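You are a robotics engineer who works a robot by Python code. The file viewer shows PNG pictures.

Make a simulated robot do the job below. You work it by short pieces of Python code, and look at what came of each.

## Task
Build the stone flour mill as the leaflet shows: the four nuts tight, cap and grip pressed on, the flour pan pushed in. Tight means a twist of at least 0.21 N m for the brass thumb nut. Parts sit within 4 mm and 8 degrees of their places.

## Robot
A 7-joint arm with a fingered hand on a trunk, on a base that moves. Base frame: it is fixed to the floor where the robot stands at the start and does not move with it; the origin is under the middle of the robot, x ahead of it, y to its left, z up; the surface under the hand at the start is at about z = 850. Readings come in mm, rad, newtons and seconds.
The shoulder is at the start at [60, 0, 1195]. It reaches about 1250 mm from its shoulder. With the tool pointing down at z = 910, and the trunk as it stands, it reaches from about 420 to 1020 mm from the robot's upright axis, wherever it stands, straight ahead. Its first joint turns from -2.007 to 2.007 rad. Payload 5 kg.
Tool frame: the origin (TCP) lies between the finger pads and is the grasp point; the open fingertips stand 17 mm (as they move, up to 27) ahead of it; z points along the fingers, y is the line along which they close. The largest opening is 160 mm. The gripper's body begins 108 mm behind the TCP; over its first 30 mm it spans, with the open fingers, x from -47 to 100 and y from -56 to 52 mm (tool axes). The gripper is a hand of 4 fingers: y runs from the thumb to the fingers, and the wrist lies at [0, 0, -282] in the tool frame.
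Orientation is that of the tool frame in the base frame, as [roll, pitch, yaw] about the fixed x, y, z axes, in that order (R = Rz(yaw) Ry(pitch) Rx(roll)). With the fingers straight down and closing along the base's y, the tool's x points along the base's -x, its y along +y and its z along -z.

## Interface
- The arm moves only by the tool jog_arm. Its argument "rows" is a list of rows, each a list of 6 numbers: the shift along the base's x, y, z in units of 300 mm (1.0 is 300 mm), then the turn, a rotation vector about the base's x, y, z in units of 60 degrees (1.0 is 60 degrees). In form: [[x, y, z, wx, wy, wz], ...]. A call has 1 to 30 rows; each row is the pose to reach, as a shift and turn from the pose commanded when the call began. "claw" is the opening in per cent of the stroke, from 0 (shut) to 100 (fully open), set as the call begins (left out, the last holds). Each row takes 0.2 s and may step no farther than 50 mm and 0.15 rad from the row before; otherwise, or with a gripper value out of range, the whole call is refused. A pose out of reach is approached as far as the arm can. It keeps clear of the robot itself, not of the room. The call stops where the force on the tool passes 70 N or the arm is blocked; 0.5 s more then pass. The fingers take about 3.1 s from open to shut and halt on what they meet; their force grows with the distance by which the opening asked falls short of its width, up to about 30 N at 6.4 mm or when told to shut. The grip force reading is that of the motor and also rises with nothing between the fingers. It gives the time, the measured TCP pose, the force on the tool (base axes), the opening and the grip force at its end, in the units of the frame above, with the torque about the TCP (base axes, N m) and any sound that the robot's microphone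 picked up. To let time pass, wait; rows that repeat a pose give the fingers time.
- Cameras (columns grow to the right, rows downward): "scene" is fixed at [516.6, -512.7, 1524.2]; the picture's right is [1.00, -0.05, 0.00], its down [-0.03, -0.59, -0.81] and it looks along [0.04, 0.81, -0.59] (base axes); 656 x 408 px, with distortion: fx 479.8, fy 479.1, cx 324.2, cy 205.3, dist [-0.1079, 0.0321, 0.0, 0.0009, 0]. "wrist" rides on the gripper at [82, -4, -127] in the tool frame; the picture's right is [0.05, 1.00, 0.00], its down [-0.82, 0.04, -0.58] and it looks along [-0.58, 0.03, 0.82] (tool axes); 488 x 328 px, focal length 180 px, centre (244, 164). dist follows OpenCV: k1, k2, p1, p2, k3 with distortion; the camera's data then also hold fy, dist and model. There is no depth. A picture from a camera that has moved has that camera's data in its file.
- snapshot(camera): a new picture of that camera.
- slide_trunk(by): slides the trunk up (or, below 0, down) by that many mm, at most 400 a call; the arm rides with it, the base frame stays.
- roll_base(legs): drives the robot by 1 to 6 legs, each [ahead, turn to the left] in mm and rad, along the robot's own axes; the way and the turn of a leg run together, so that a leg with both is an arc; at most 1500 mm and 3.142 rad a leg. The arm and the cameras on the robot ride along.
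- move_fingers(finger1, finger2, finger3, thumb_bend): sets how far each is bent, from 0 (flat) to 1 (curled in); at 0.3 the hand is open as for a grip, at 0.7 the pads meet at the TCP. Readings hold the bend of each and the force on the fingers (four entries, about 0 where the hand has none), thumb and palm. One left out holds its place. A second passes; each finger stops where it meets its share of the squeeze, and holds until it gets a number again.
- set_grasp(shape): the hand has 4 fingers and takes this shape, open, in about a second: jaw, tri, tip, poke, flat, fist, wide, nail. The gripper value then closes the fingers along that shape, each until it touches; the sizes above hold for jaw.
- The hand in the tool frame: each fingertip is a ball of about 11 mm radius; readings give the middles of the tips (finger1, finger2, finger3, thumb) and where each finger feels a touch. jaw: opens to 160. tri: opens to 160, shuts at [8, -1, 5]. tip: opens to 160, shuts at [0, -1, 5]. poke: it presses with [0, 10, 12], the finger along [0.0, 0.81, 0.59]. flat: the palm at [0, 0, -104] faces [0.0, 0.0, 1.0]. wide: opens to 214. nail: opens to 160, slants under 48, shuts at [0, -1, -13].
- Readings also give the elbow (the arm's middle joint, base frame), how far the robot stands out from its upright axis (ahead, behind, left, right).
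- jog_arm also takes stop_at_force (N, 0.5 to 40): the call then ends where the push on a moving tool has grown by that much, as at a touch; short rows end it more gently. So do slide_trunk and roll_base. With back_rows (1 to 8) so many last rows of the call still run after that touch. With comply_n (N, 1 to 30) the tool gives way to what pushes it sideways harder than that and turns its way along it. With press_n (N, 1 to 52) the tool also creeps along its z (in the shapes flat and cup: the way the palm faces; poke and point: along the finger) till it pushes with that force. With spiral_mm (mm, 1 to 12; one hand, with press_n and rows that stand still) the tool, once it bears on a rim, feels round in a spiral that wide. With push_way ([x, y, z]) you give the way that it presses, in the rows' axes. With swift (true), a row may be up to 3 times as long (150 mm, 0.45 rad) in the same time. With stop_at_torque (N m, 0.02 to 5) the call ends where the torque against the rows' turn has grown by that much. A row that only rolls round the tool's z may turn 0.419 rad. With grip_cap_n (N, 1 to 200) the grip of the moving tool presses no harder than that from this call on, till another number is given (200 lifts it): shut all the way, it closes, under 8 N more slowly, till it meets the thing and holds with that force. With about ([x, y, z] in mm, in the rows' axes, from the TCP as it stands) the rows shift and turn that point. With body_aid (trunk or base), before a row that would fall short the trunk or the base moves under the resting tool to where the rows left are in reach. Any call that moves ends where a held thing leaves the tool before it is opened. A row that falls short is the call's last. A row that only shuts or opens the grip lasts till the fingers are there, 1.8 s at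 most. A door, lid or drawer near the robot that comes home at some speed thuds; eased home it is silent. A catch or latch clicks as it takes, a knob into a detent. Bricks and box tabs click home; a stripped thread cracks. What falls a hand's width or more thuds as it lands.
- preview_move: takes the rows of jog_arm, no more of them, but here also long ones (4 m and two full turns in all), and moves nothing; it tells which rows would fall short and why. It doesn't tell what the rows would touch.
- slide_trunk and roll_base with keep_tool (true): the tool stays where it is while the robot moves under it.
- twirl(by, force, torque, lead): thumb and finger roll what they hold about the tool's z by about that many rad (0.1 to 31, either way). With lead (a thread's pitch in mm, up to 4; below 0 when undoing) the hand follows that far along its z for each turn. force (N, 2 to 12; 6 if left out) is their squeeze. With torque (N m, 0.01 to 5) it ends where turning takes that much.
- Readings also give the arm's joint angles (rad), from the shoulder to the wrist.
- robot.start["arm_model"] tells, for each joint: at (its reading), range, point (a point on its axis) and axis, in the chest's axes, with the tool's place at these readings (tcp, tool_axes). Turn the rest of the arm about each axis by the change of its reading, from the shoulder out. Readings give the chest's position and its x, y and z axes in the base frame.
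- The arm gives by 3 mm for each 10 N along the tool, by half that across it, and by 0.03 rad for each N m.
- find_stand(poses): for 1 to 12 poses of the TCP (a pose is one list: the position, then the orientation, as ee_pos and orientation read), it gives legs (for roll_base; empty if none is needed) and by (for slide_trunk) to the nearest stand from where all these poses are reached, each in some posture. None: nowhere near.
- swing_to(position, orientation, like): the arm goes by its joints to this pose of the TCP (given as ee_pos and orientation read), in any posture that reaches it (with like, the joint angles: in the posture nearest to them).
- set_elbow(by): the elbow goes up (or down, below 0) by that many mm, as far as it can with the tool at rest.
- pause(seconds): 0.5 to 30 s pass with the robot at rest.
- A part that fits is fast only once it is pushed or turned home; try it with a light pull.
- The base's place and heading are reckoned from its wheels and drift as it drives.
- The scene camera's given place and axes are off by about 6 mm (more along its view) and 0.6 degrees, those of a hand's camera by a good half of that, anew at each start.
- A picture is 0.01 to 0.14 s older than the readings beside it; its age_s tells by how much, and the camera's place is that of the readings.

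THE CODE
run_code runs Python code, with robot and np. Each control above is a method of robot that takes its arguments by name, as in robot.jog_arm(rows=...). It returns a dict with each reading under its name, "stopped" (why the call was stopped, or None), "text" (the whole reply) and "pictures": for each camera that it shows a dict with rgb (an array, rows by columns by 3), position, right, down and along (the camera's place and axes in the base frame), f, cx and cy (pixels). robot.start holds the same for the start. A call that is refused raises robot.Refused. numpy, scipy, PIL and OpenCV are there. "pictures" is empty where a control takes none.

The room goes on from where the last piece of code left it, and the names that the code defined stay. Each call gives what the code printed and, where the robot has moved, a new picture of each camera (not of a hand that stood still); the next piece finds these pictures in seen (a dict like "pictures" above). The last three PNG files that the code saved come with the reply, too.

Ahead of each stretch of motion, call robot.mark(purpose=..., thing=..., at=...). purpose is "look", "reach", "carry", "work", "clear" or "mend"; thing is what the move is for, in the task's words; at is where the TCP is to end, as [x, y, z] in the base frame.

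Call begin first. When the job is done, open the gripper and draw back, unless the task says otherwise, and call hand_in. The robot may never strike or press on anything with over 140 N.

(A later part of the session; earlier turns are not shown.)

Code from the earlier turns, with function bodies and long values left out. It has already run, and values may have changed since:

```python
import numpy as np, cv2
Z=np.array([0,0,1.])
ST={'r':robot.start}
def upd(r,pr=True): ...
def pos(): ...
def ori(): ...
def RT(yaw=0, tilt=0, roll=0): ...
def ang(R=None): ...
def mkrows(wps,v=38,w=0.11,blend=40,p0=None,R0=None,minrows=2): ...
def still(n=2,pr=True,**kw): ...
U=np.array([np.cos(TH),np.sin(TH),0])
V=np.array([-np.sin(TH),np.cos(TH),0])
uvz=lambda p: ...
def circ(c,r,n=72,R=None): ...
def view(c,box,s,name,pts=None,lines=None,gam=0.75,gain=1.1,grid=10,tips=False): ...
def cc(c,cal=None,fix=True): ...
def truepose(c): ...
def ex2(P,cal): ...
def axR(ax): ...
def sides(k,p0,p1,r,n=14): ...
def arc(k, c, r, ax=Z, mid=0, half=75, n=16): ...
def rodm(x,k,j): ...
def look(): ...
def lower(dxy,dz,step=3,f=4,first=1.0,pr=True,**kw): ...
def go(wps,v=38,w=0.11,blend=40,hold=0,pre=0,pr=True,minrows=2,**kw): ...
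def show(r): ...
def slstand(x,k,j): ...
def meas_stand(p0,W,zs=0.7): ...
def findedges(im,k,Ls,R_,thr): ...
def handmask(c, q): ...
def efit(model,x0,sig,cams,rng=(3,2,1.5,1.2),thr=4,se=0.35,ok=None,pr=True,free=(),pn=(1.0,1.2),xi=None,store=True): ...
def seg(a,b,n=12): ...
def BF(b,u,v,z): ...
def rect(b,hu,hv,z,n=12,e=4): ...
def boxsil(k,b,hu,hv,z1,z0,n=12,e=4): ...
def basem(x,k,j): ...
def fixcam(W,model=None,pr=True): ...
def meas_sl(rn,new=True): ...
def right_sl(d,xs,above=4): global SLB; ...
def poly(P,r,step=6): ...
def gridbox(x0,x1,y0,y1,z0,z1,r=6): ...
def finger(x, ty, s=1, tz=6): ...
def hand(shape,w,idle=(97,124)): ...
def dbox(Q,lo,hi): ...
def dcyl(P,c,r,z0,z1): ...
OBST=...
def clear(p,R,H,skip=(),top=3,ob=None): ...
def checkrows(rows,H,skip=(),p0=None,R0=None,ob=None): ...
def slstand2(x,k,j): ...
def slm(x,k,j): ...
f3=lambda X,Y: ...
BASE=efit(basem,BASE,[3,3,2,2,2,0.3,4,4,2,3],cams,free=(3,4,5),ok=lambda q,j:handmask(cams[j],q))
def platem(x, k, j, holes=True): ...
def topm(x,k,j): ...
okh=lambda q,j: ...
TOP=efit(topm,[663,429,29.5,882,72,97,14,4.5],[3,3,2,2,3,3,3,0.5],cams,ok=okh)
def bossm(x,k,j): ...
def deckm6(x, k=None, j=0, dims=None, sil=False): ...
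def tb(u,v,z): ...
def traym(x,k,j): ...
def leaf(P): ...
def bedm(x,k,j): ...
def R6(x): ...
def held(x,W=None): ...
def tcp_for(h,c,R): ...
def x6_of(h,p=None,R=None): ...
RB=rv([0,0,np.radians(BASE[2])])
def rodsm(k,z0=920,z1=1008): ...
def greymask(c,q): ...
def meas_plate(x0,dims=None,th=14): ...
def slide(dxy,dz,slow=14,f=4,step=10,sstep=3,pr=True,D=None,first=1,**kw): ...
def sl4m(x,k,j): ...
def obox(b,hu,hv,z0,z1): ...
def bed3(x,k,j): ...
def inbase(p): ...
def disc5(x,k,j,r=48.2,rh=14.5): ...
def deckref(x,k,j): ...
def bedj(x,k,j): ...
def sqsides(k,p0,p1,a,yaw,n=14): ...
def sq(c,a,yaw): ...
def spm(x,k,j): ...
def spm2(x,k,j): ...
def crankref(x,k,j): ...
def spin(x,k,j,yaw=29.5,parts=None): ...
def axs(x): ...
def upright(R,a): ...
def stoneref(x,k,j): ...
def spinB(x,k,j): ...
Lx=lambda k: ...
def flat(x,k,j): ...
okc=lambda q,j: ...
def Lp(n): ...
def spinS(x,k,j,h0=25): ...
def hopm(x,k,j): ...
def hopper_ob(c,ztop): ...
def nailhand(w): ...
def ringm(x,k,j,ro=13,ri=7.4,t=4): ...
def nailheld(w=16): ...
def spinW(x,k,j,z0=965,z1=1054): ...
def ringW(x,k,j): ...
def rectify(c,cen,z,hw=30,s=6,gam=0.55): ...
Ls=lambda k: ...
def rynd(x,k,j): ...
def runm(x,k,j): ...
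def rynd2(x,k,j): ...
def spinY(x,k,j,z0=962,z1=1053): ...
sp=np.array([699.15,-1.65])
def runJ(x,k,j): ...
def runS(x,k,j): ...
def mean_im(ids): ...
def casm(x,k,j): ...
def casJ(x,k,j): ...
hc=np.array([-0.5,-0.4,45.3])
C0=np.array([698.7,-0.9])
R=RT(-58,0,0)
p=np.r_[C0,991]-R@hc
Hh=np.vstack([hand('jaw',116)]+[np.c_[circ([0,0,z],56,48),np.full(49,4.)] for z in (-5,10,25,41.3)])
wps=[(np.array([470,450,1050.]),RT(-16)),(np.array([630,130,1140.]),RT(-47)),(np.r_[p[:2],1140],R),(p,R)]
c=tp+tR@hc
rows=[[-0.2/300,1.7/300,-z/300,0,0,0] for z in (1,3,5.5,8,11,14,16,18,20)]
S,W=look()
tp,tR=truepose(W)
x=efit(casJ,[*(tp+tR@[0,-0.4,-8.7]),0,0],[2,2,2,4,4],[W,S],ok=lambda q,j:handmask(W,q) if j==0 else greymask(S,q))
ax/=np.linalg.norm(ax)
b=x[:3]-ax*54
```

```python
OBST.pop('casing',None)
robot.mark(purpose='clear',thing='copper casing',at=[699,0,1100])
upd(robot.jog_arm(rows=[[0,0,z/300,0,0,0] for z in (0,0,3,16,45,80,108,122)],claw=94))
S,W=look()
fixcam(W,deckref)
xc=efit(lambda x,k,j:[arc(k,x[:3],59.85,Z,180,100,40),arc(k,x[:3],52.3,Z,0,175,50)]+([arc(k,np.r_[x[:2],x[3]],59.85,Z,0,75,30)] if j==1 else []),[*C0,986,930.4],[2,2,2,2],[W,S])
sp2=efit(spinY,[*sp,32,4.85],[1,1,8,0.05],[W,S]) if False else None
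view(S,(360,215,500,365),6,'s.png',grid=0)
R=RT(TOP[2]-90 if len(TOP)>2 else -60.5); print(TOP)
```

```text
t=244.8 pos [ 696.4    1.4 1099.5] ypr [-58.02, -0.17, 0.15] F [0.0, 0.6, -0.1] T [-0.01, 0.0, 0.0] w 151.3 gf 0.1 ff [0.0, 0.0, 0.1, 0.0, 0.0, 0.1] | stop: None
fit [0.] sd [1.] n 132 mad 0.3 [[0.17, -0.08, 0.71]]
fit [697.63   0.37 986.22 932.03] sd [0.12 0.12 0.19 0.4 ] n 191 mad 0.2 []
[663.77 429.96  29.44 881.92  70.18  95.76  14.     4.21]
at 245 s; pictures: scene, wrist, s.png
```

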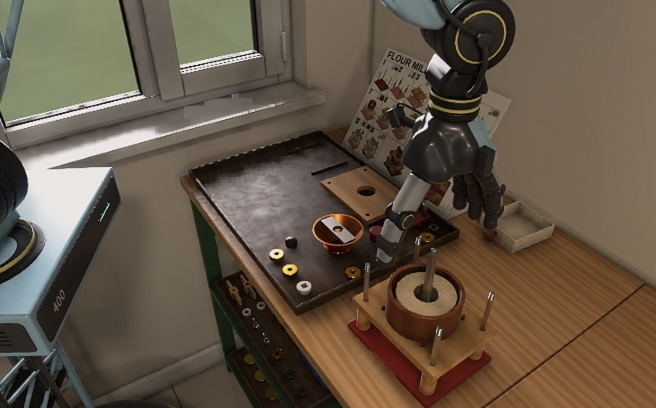

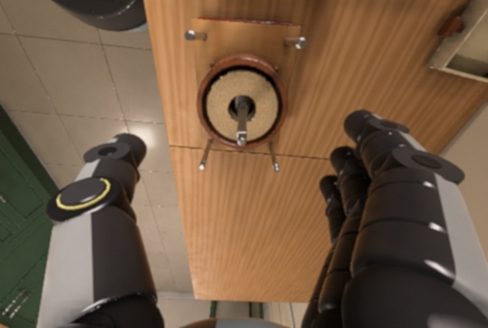

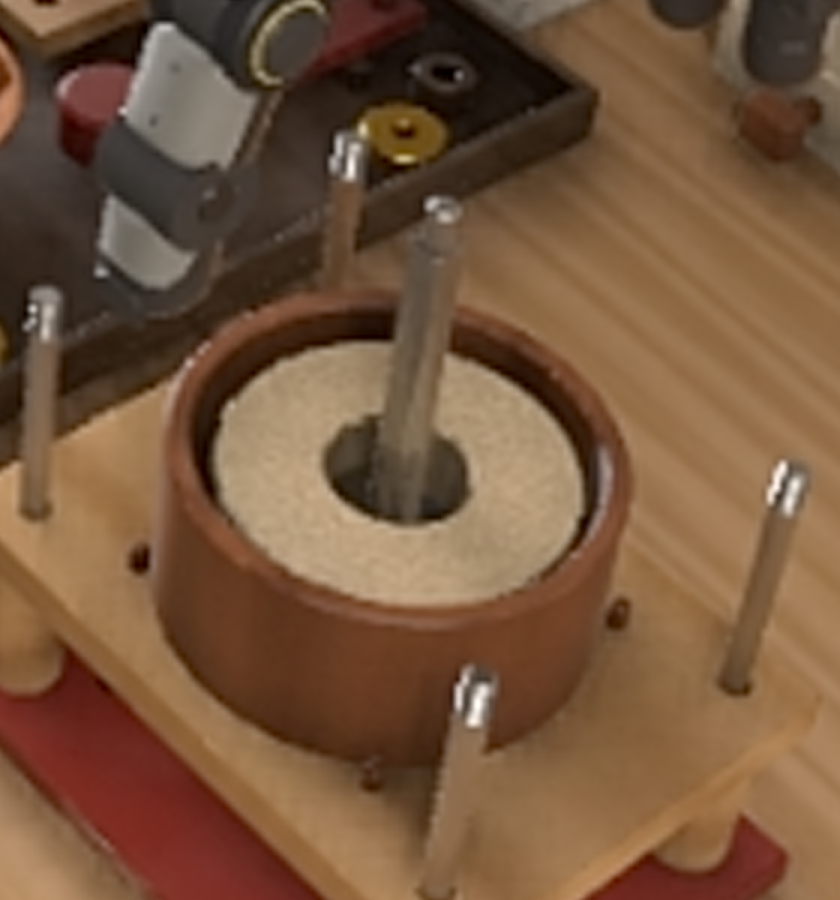

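```python
R=RT(TOP[2]-90); p=np.r_[TOP[:2],915]
wps=[(np.array([672,250,1075.]),RT(-59)),(p+[0,-10,55],R),(p,R)]
rows=mkrows(wps,v=42,blend=[90,35]); print(len(rows),checkrows(rows,hand('jaw',151)))
robot.mark(purpose='reach',thing='top board',at=[float(p[0]),float(p[1]),882])
go(wps,v=42,blend=[90,35])
S,W=look()
TD=(70.18,95.76,12,4.2)
xt=efit(lambda x,k,j:deckm6(x,k,j,TD,sil=(j==1)),[TOP[0],TOP[1],881.9,TOP[2],0,0],[2,2,2,1,0.05,0.05],[W],ok=lambda q,j:handmask(W,q))
print(uvz(xt[:3]),'in tool',ori().T@(xt[:3]-pos()))
view(W,(0,0,488,328),3,'w.png',grid=0,lines=deckm6(xt,cc(W),0,TD))
print(OBST['twF'])
```

```text
14 [(20.6, 13, 'top', [-30, 86, 6]), (29.4, 12, 'top', [-30, 86, 6]), (50.7, 11, 'leaf', [30, 86, 6])]
t=248.1 pos [664.2 430.4 916.9] ypr [-60.54, 0.17, -0.26] F [0.6, 0.6, 0.8] T [0.01, -0.04, -0.02] w 151.3 gf 0.1 ff [0.0, 0.0, 0.0, 0.1, 0.0, 0.1] | stop: None
fit [663.99 429.97 881.19  29.49   0.02  -0.  ] sd [0.09 0.09 0.14 0.06 0.05 0.05] n 107 mad 0.17 []
[789.63  47.26 881.19] in tool [-0.38 -0.23 35.71]
('b', (868, -177, 850), (873.6, 380, 874))
at 248 s; pictures: scene, wrist, w.png
```

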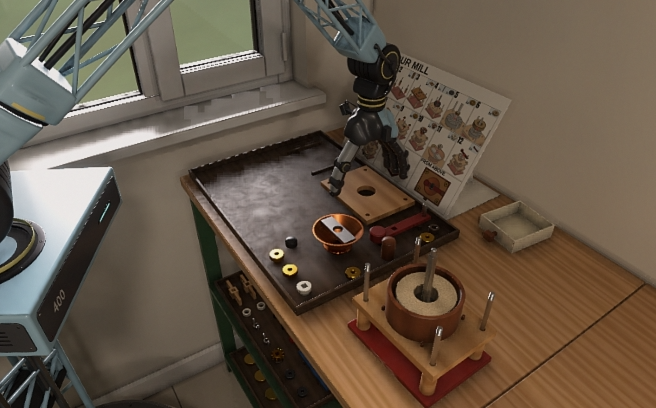

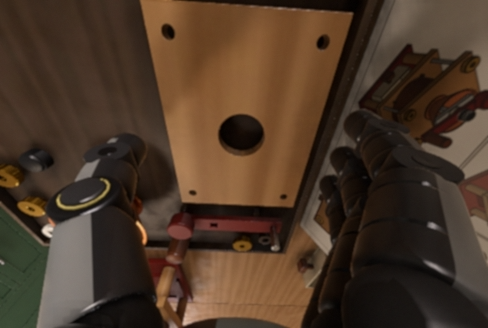

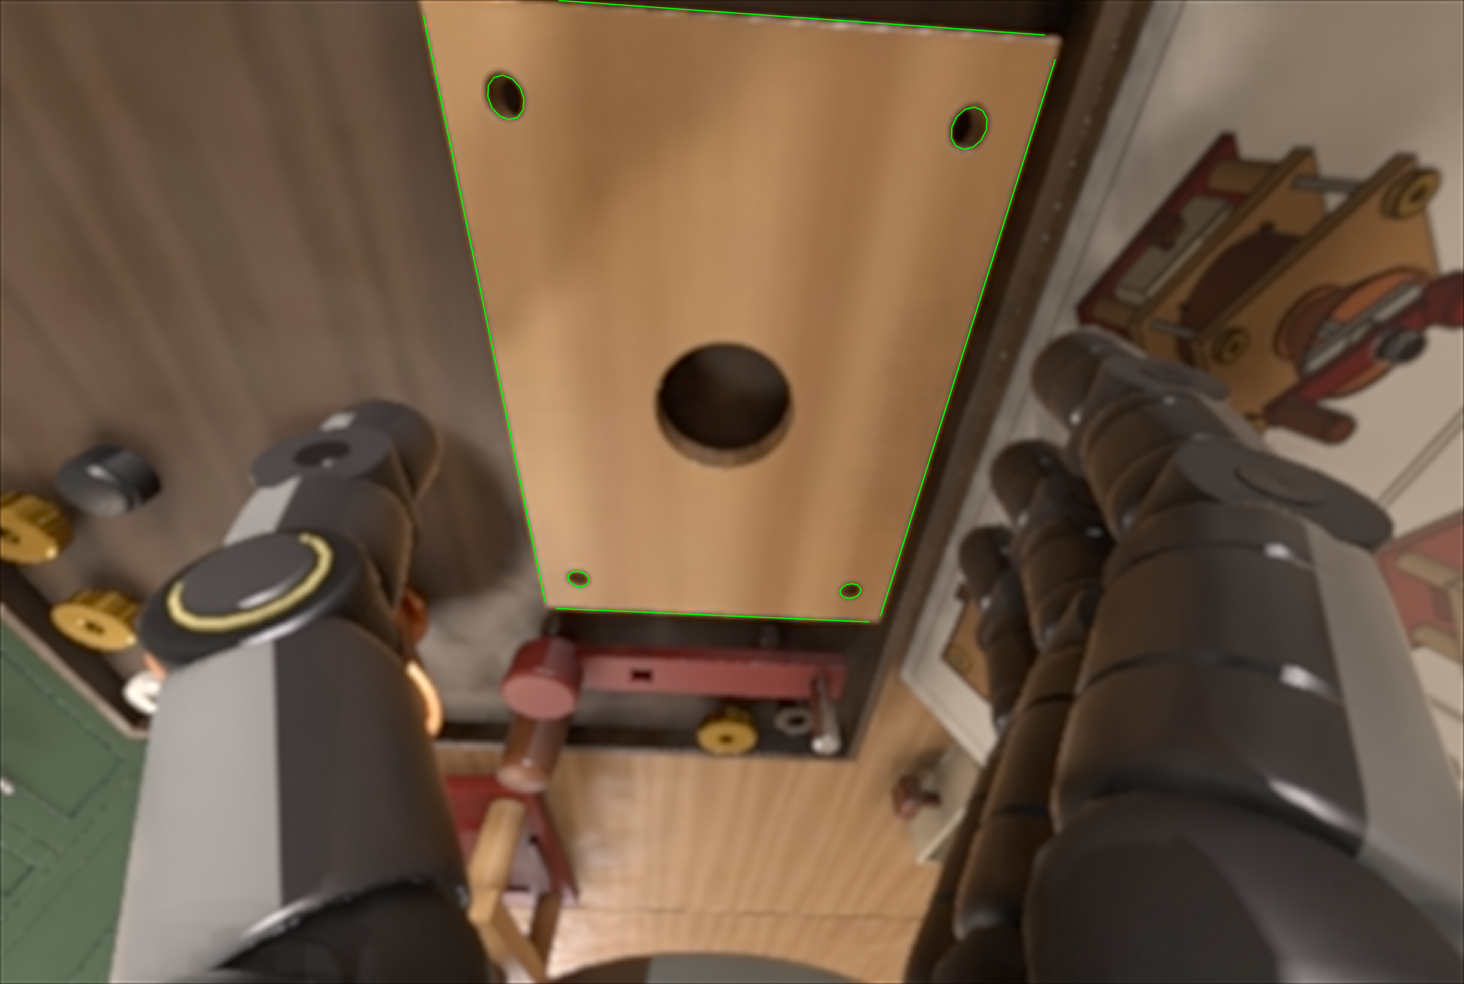

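```python
d=xt[:3]-pos()-2*U
rows=[[d[0]/300,d[1]/300,-z/300,0,0,0] for z in (5,12,18,22,24.5,26.5,28)]
upd(robot.jog_arm(rows=rows,stop_at_force=2))
print(uvz(pos()),np.array(ST['r']['fingertips']).round(1))
```

```text
t=250.4 pos [664.  429.7 887. ] ypr [-60.48, 0.23, -0.09] F [-0.5, -0.4, 0.8] T [0.06, -0.12, 0.01] w 150.9 gf 0.0 ff [0.2, 0.3, 0.5, 0.0, 0.0, 0.1] | stop: stopped in row 7: the force on the tool changed by as much as was asked; the commanded pose now lies on the row's line, as far along as the tool got
    {'touch': [None, [-0.2, 86.0, 15.4], [-30.0, 86.1, 15.6], None]}
[789.51  47.02 887.  ] [[ 30.   85.6   5.6]
 [  0.4  84.5   5.8]
 [-29.9  86.3   5.5]
 [ -0.1 -87.9   4.1]]
at 250 s; pictures: scene, wrist
```

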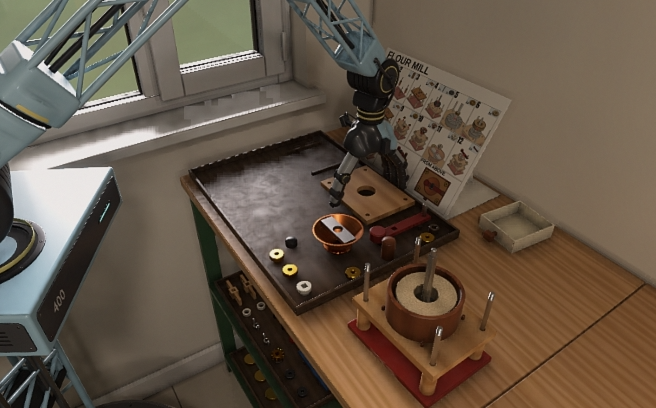

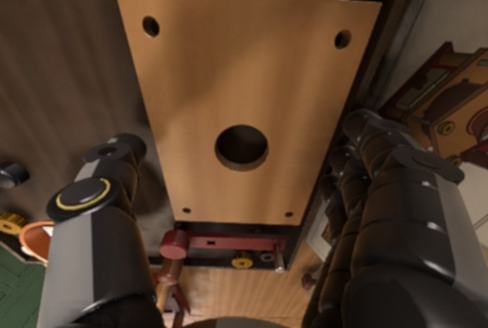

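```python
S,W=look()
xt=efit(lambda x,k,j:deckm6(x,k,j,TD,sil=(j==1)),xt,[2,2,2,1,0.05,0.05],[W],ok=lambda q,j:handmask(W,q))
print(uvz(xt[:3]),'in tool',ori().T@(xt[:3]-pos()))
```

```text
fit [663.3  431.08 879.76  29.47   0.02  -0.  ] sd [0.09 0.11 0.11 0.06 0.04 0.05] n 93 mad 0.15 []
[789.58  48.57 879.76] in tool [1.51 0.09 7.25]
at 250 s; pictures: none, as the robot has not moved
```

```python
rows=[list((U*du+V*1.3*min(1,-du/6)+Z*dz)/300)+[0,0,0] for du,dz in ((-4,0.5),(-9,0.3),(-13,-1),(-16.5,-3.2),(-19.5,-6.5),(-21,-8.2))]
upd(robot.jog_arm(rows=rows,stop_at_force=8))
S,W=look()
xt=efit(lambda x,k,j:deckm6(x,k,j,TD,sil=(j==1)),[*(xt[:3]-15.5*U),xt[3],0,0],[4,4,2,2,0.3,0.3],[W],ok=lambda q,j:handmask(W,q),rng=(6,3,2,1.5))
print(uvz(xt[:3]),'in tool',ori().T@(xt[:3]-pos()))
view(W,(60,0,428,280),3,'w.png',grid=0,lines=deckm6(xt,cc(W),0,TD))
```

```text
t=252.1 pos [643.7 419.3 879.1] ypr [-60.54, 0.17, -0.26] F [0.1, 0.2, 0.4] T [-0.03, -0.01, -0.05] w 151.0 gf 0.0 ff [0.2, 0.0, 0.2, 0.0, 0.1, 0.1] | stop: None
fit [646.92 422.4  880.62  29.09   0.05  -0.1 ] sd [0.11 0.12 0.1  0.06 0.08 0.14] n 98 mad 0.17 []
[771.05  49.08 880.62] in tool [ 1.12  4.32 -1.53]
at 252 s; pictures: scene, wrist, w.png
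```

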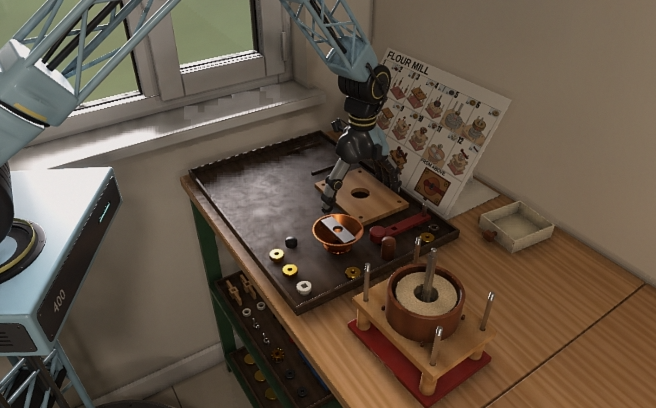

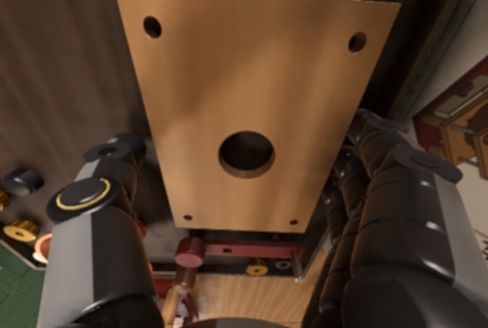

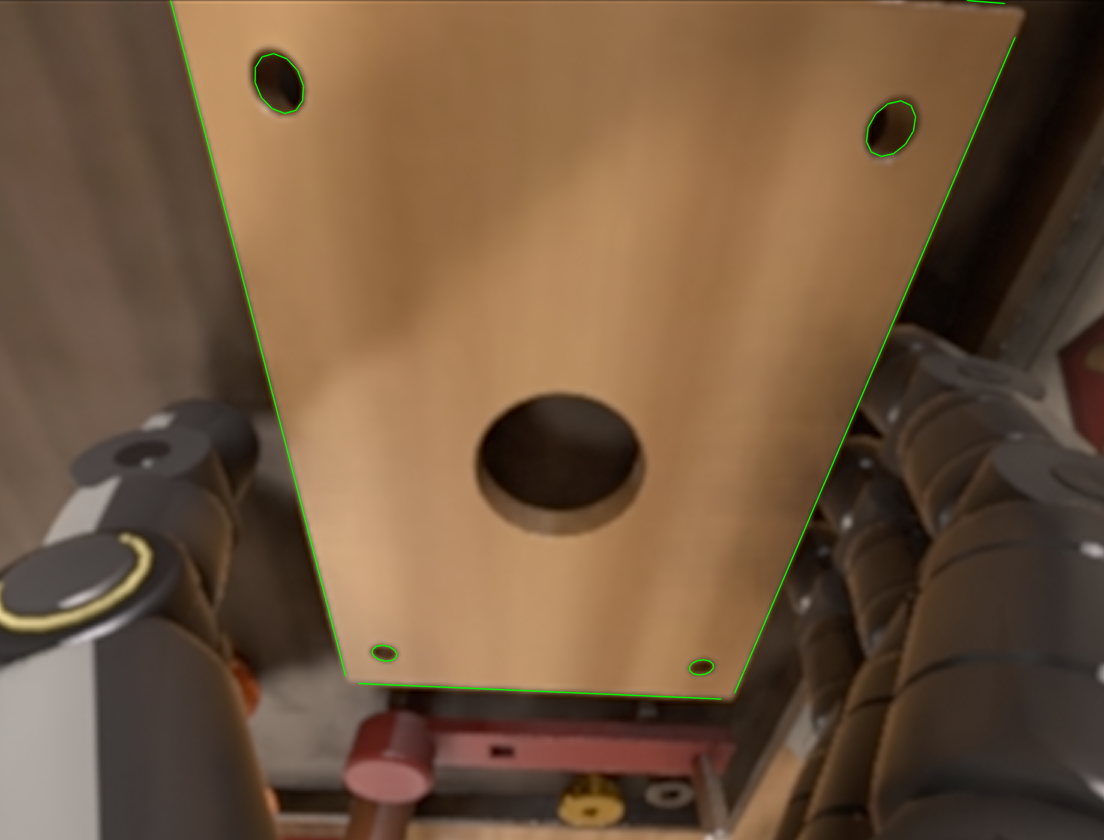

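```python
still(7,claw=0,grip_cap_n=30)
robot.mark(purpose='carry',thing='top board',at=[698.5,-0.7,997])
upd(robot.jog_arm(rows=[list((Z*z-U*u)/300)+[0,0,0] for z,u in ((1,0),(5,0),(13,1),(26,3))]))
S,W=look()
xt=efit(lambda x,k,j:deckm6(x,k,j,TD,sil=(j==1)),[*(pos()+ori()@[1,-1,-1.5]),xt[3],0,0],[4,4,2,2,2,2],[W],ok=lambda q,j:handmask(W,q),rng=(6,3,2,1.5))
ht=held(xt); print(ht[0])
view(W,(60,0,428,280),3,'w.png',grid=0,lines=deckm6(xt,cc(W),0,TD))
```

```text
t=254.4 pos [643.2 419.2 879.6] ypr [-60.48, 0.34, -0.49] F [-0.18, -0.2, 0.32] T [0.01, 0.15, 0.01] w 136.9 gf 30.1 ff [9.1, 7.3, 10.8, 0.0, 28.2, 0.0] | stop: None
    {'touch': [[30.6, 70.7, 7.3], [0.1, 70.1, 8.3], [-29.6, 69.7, 6.2], [0.2, -70.4, 2.6]]}
t=255.7 pos [640.8 418.9 906.6] ypr [-60.48, 0.29, -0.21] F [-0.6, -0.6, -2.3] T [-0.04, -0.02, 0.0] w 137.2 gf 29.7 ff [9.7, 7.6, 10.7, 0.1, 27.9, 0.0] | stop: None
    {'touch': [[30.4, 69.7, 7.4], [-0.1, 70.5, 8.0], [-29.5, 69.4, 5.7], [0.1, -69.9, 2.6]]}
fit [639.08 419.87 907.8   28.88  -0.46  -0.41] sd [0.12 0.12 0.11 0.06 0.08 0.16] n 96 mad 0.17 []
[ 1.69 -1.02 -1.19]
at 256 s; pictures: scene, wrist, w.png
```

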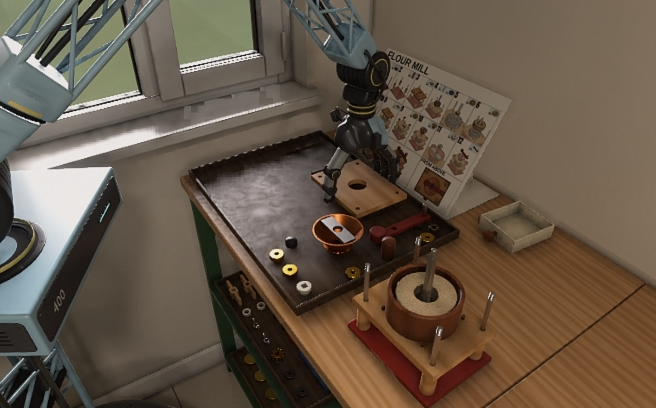

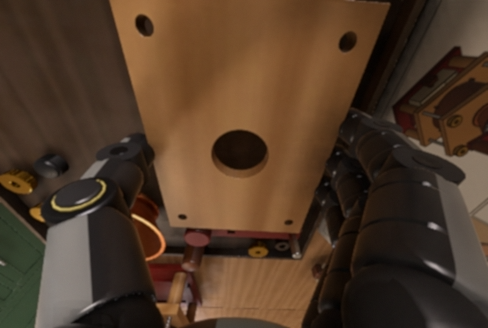

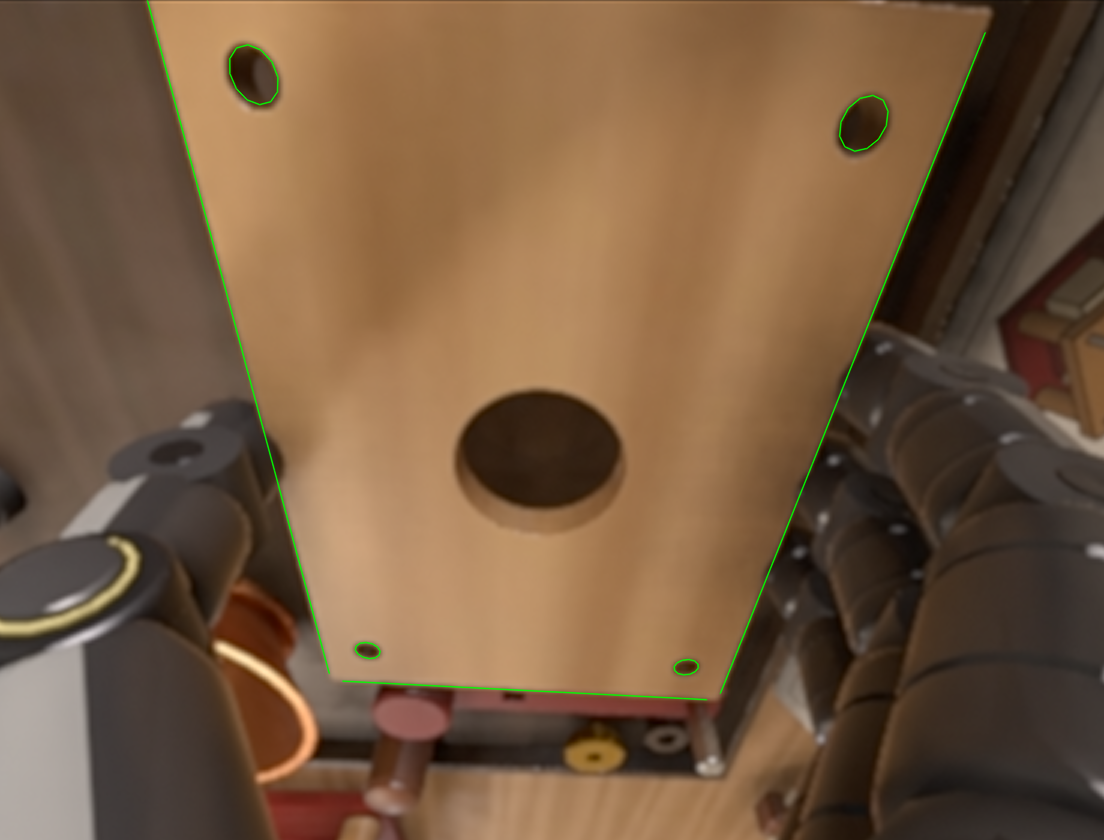

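```python
p,R=tcp_for(ht,np.r_[BASE[:2],1029],RB)
bp=np.array([[a,b,z,2] for a in np.linspace(-96,96,17) for b in np.linspace(-70,70,13) for z in (9,) if a*a+b*b>21**2]); Hh=np.vstack([hand('jaw',138),bp])
wps=[(np.array([640,395,1010.]),ori()),(np.array([680,190,1112.]),R),(np.r_[p[:2],1112],R),(p,R)]
rows=mkrows(wps,v=36,blend=[70,70,16]); print(len(rows),checkrows(rows,Hh,skip=('top',)))
go(wps,v=36,blend=[70,70,16])
S,W=look()
xt,d=meas_plate(x6_of(ht),TD,12)
view(W,(0,0,488,328),2,'w.png',grid=0,lines=deckm6(xt,cc(W),0,TD))
```

```text
19 [(5.4, 18, 'rFR', [-72, 58, 9]), (12.3, 0, 'hopper', [-96, -70, 9]), (12.9, 16, 'spindle', [0, -23, 9])]
t=260.0 pos [ 701.8   -3.9 1026.9] ypr [-57.9, 0.57, -0.72] F [0.7, -1.2, -2.2] T [0.0, -0.06, -0.05] w 137.1 gf 29.9 ff [9.6, 7.1, 10.5, 0.0, 27.1, 0.0] | stop: None
    {'touch': [[30.0, 70.5, 6.8], [-0.9, 69.6, 8.4], [-29.4, 69.9, 6.4], [-0.2, -70.0, 2.3]]}
fit [ 699.59   -2.24 1026.75   31.53   -0.16    0.14] sd [0.24 0.49 0.52 0.08 0.1  0.13] n 193 mad 0.19 [[-0.07, 0.34, -0.52]]
to go [-1.12  1.56 -4.25] yaw 0.25 tilts [-0.16  0.14]
at 260 s; pictures: scene, wrist, b.png, w.png
```

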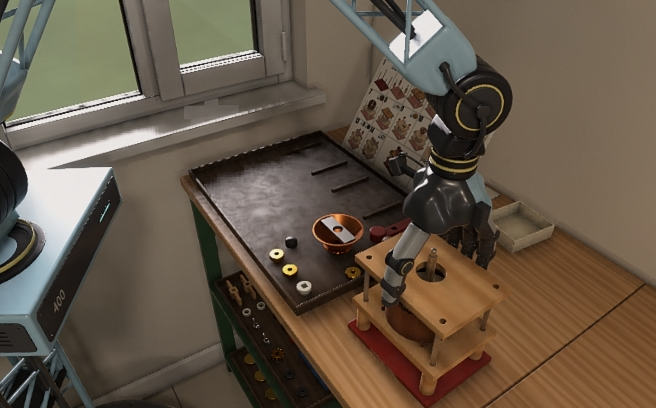

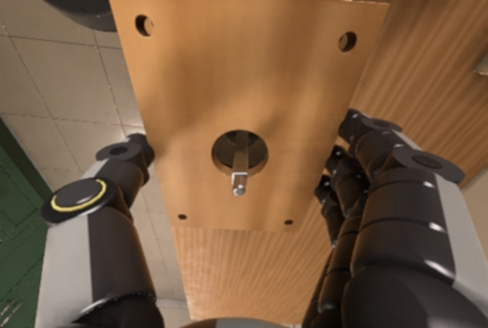

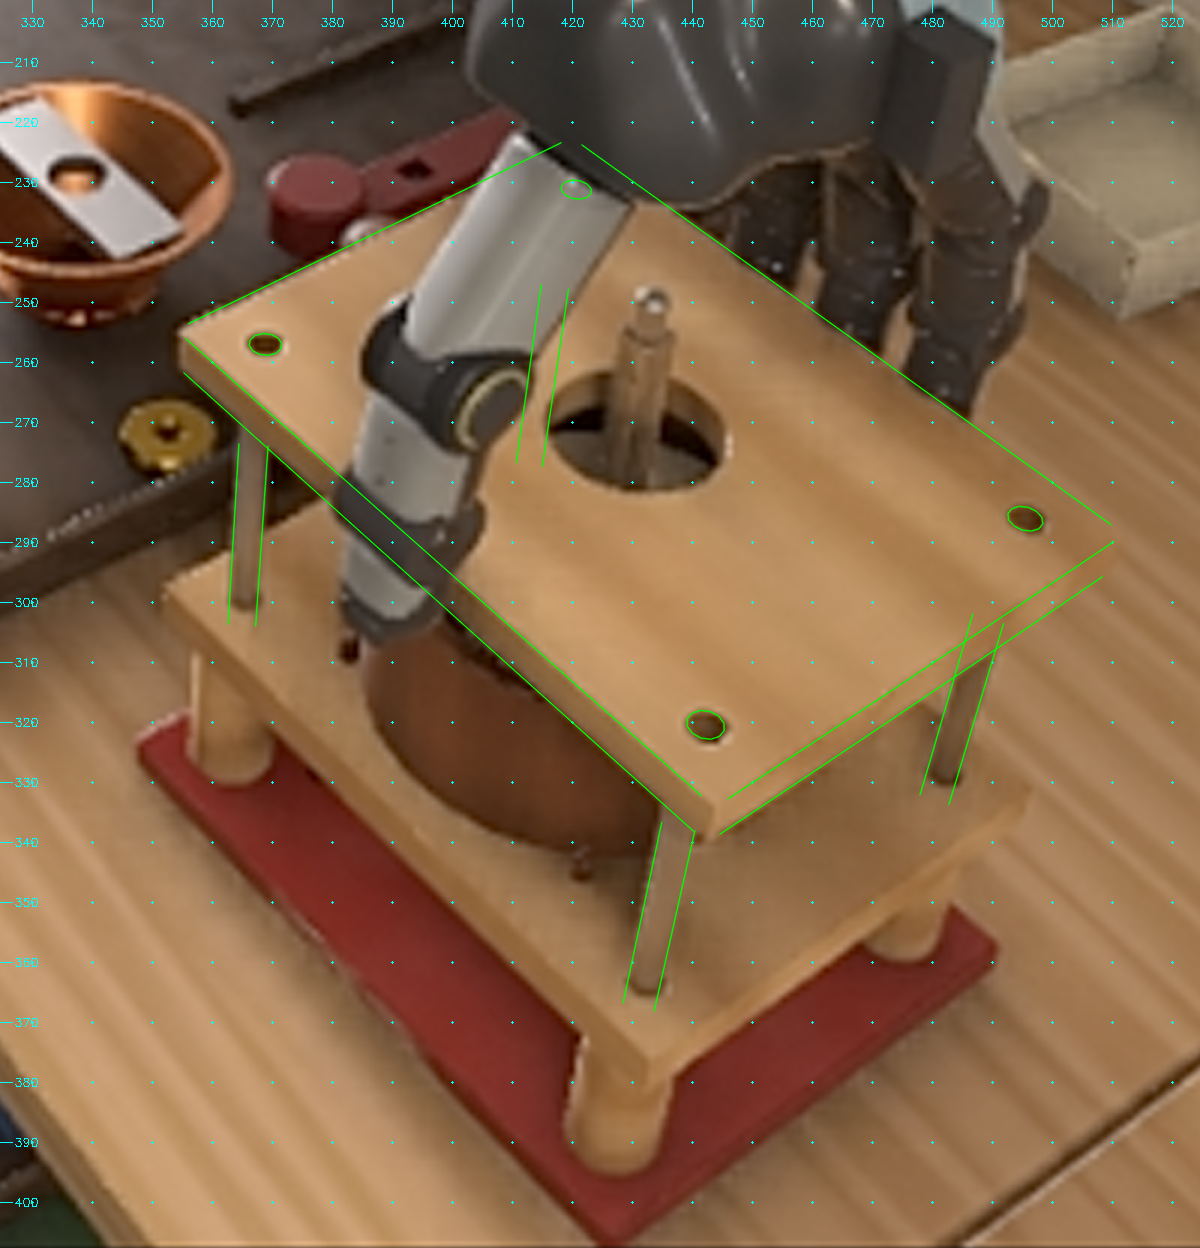

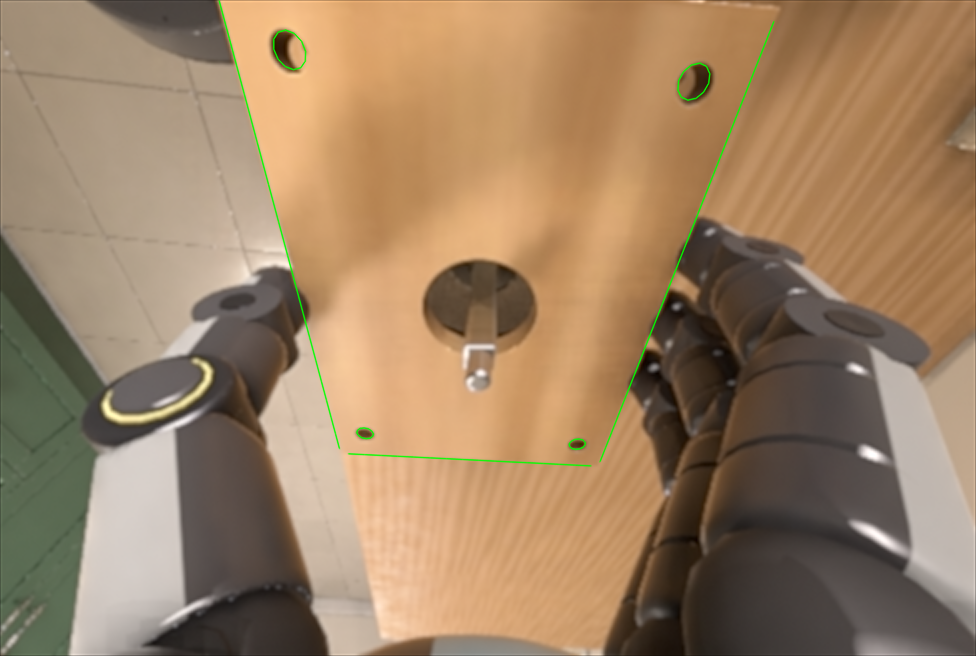

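```python
upd(robot.jog_arm(rows=[[-0.9/300,0.8/300,-z/300,0,0,0.25/60] for z in (1,2)],stop_at_force=3))
S,W=look()
xt,d=meas_plate(xt+[-1,1.5,-2,0.25,0,0],TD,12)
```

```text
t=260.7 pos [ 700.7   -2.6 1025.3] ypr [-57.39, 0.63, -0.72] F [0.5, -0.6, -1.4] T [-0.01, 0.0, 0.04] w 137.1 gf 29.8 ff [9.6, 7.2, 10.3, 0.0, 27.1, 0.0] | stop: None
    {'touch': [[29.9, 70.2, 6.6], [0.0, 69.6, 9.0], [-30.3, 70.2, 5.3], [0.4, -70.6, 2.4]]}
fit [ 699.25   -0.44 1025.95   31.93   -0.23    0.23] sd [0.24 0.49 0.53 0.08 0.09 0.13] n 199 mad 0.21 [[0.48, 0.9, 0.19]]
to go [-0.76 -0.22 -3.45] yaw -0.15 tilts [-0.23  0.23]
at 261 s; pictures: scene, wrist, b.png
```

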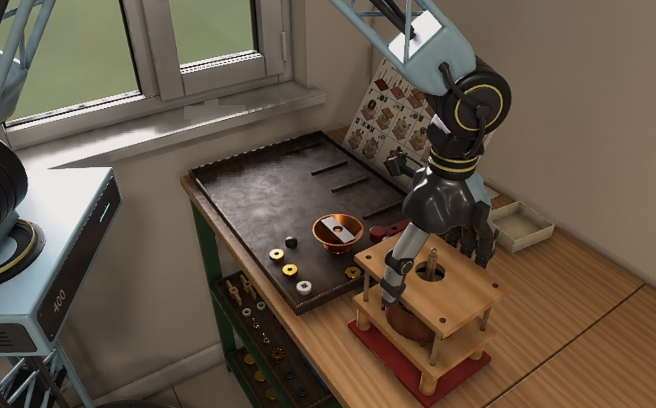

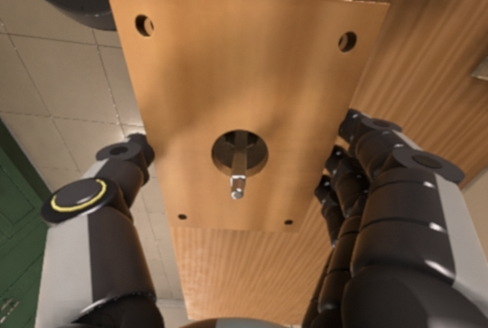

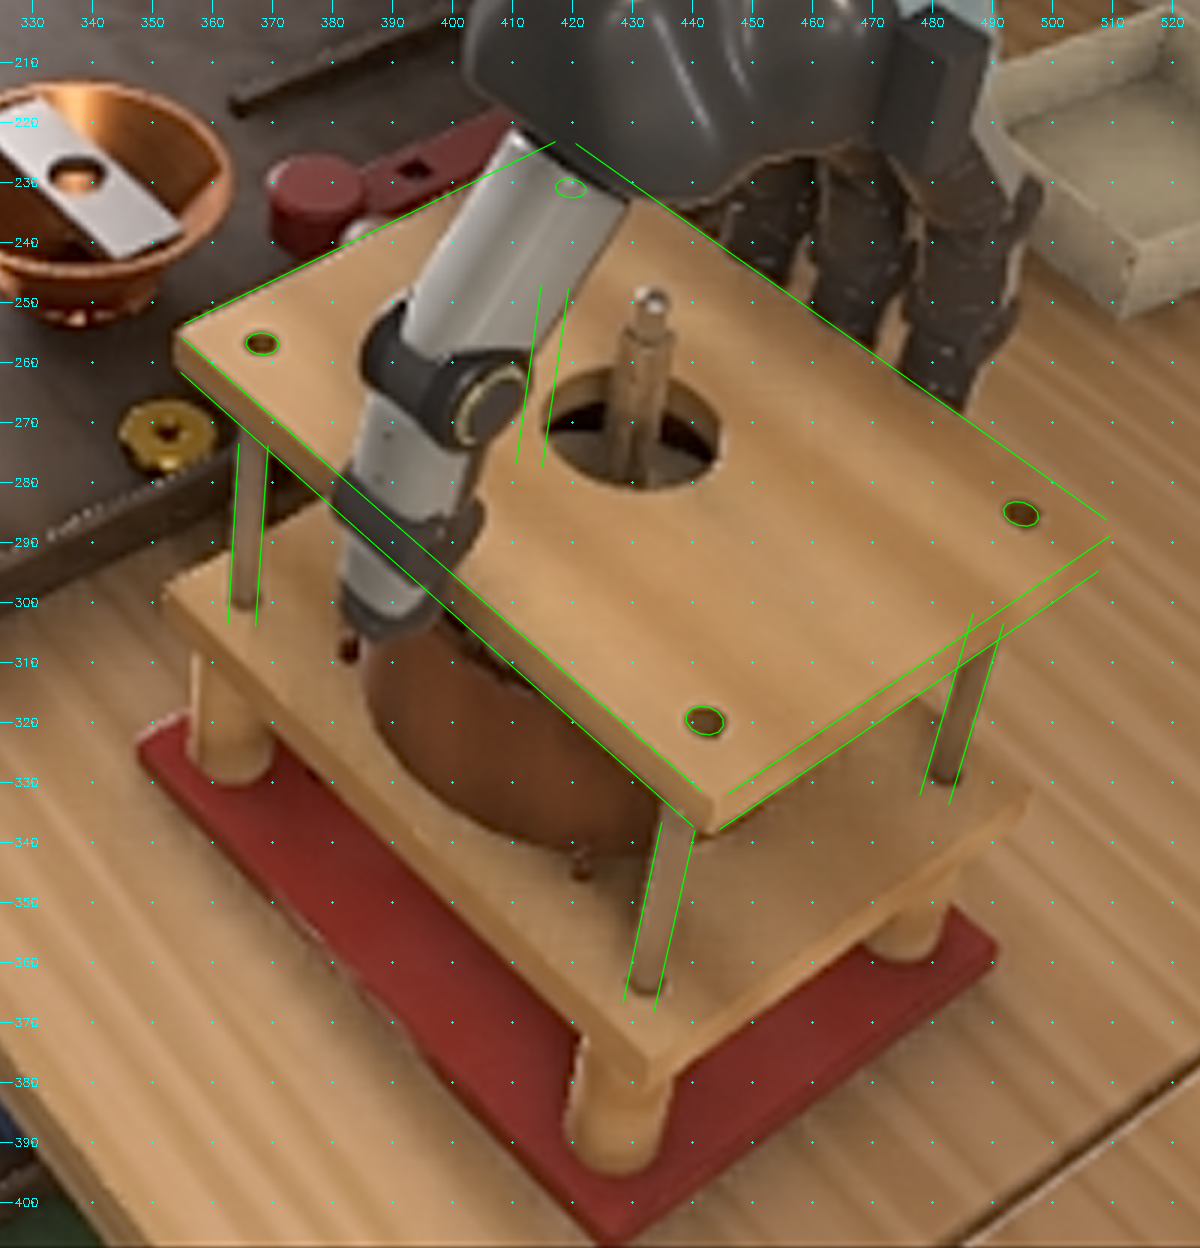

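```python
slide((-0.6,0),31,slow=12,f=4,step=5,sstep=2)
S,W=look()
xt,d=meas_plate(np.r_[BASE[:2],pos()[2]+1,xt[3:]],TD,12)
view(W,(0,0,488,328),2,'w.png',grid=0,lines=deckm6(xt,cc(W),0,TD))
```

```text
t=262.9 pos [ 699.6   -0.9 1009.9] ypr [-57.44, 0.69, -0.66] F [-0.5, -0.2, -1.7] T [-0.01, 0.01, -0.02] w 136.5 gf 30.2 ff [9.3, 6.9, 10.6, 0.0, 26.7, 0.1] | stop: stopped in row 9: the force on the tool changed by as much as was asked; the commanded pose now lies on the row's line, as far along as the tool got
    {'touch': [[30.4, 70.0, 6.2], [0.6, 69.2, 8.1], [-30.0, 69.1, 6.3], [0.3, -71.2, 3.3]]}
fit [ 698.43   -0.24 1010.15   32.16   -0.04    0.55] sd [0.25 0.5  0.56 0.08 0.1  0.16] n 181 mad 0.23 [[0.38, 0.31, -0.32]]
to go [ 0.13 -0.42 12.35] yaw -0.38 tilts [-0.04  0.55]
at 263 s; pictures: scene, wrist, b.png, w.png
```

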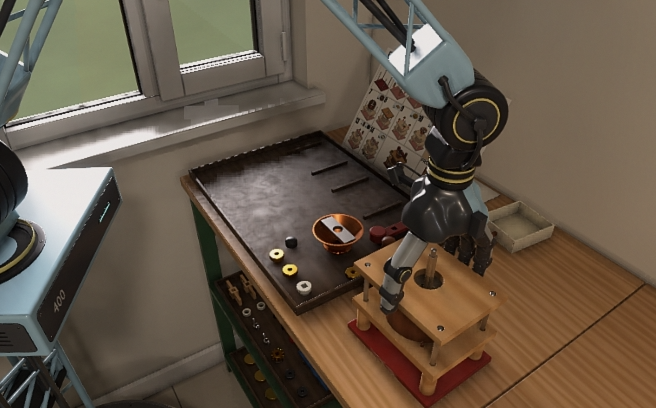

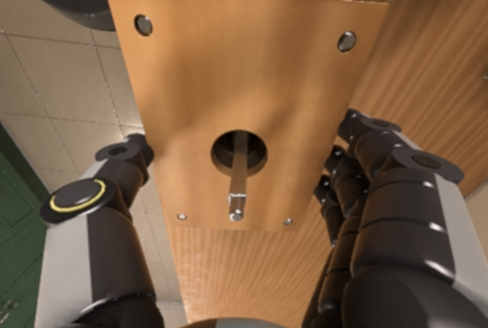

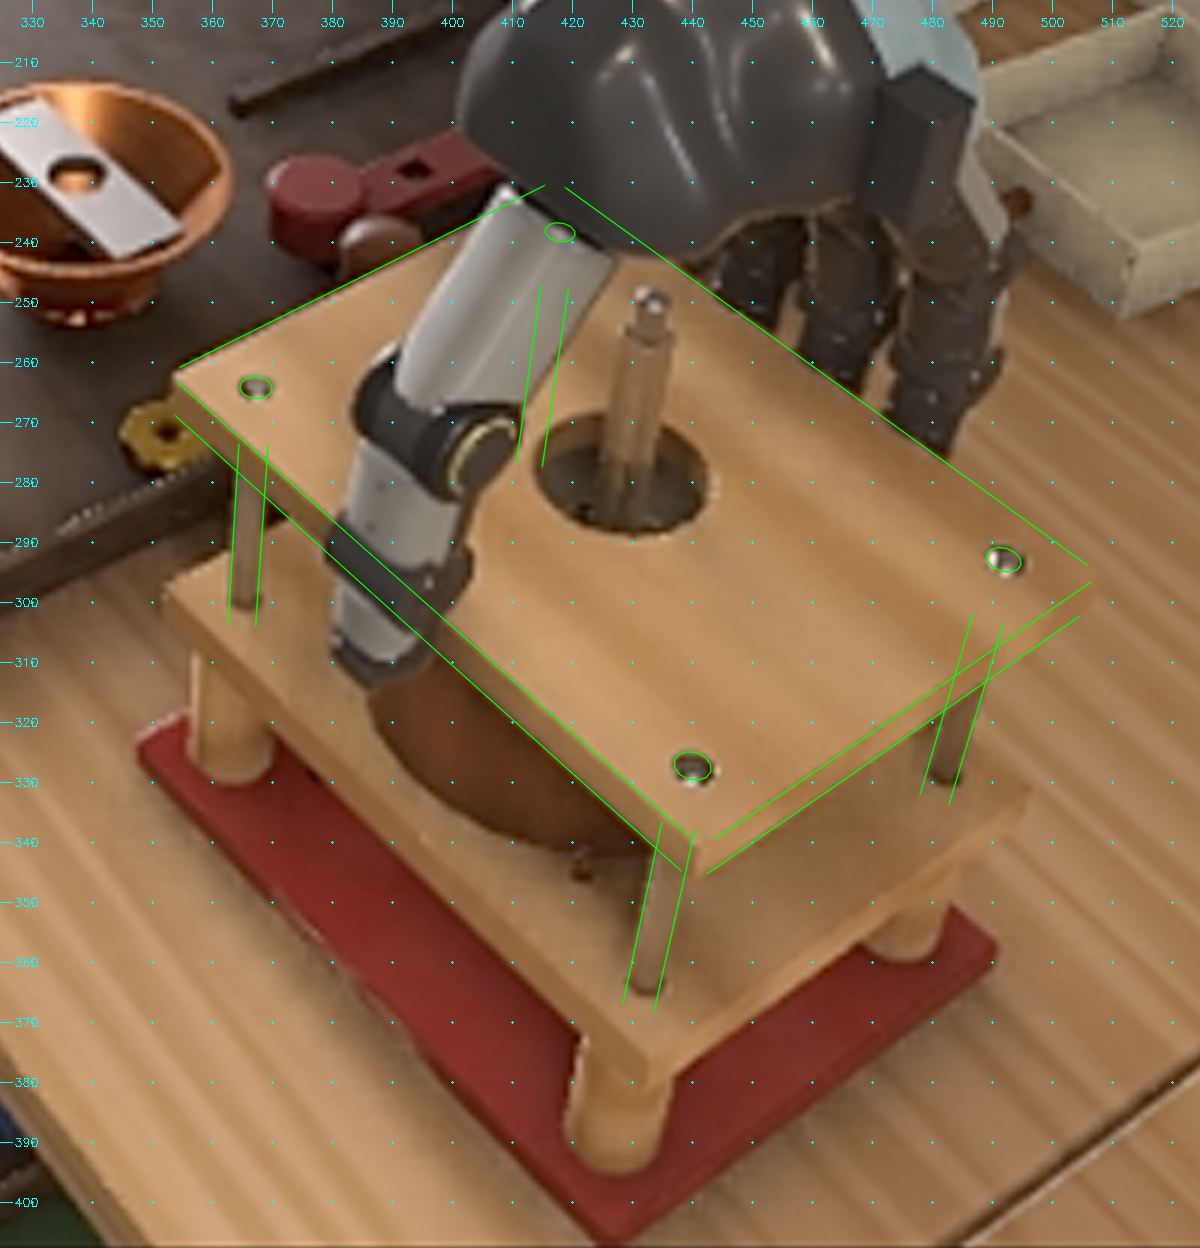

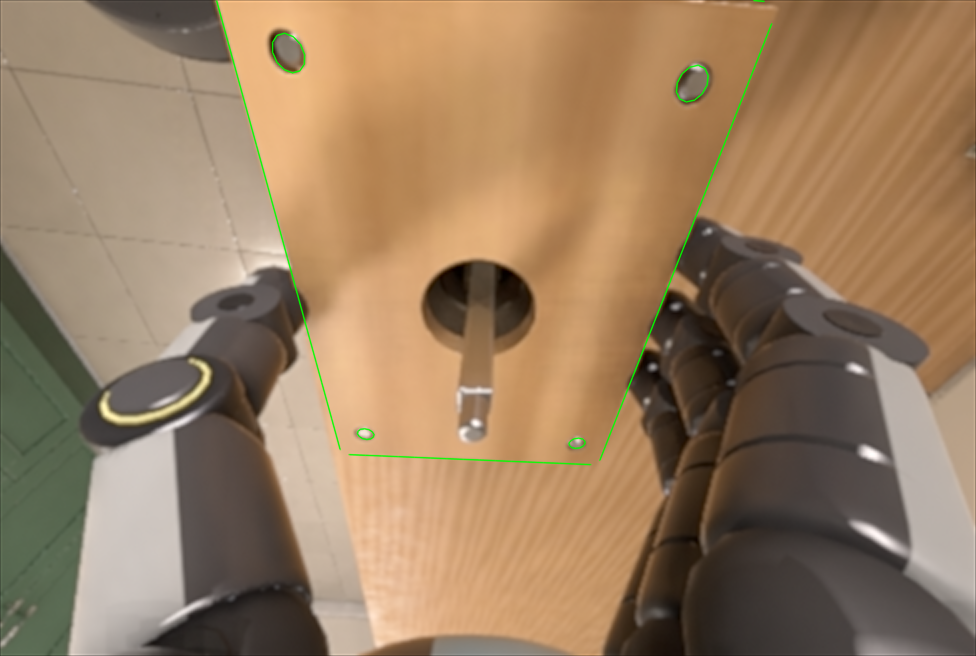

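```python
upd(robot.jog_arm(rows=[[0,0,-z/300,0,0,0] for z in (2,5,8,10.5,12.5,14.5,16)],stop_at_force=6))
S,W=look()
xt,d=meas_plate(np.r_[BASE[:2],pos()[2]+1,xt[3:]],TD,12)
```

```text
t=265.1 pos [700.7  -1.7 997.5] ypr [-57.39, 0.52, -0.55] F [-0.8, 0.8, -1.4] T [0.03, -0.01, -0.03] w 136.5 gf 30.8 ff [9.3, 6.9, 10.6, 0.0, 26.7, 0.1] | stop: stopped in row 7: the force on the tool changed by as much as was asked; the commanded pose now lies on the row's line, as far along as the tool got
    {'touch': [[29.7, 70.1, 6.8], [0.3, 69.0, 7.6], [-30.7, 69.4, 7.5], [0.1, -70.3, 1.4]]}
fit [698.71   0.25 997.53  32.    -0.17   0.11] sd [0.25 0.5  0.57 0.09 0.11 0.17] n 154 mad 0.2 [[0.25, 0.63, -0.08]]
to go [-0.24 -0.94 24.97] yaw -0.21 tilts [-0.17  0.11]
at 265 s; pictures: scene, wrist, b.png
```

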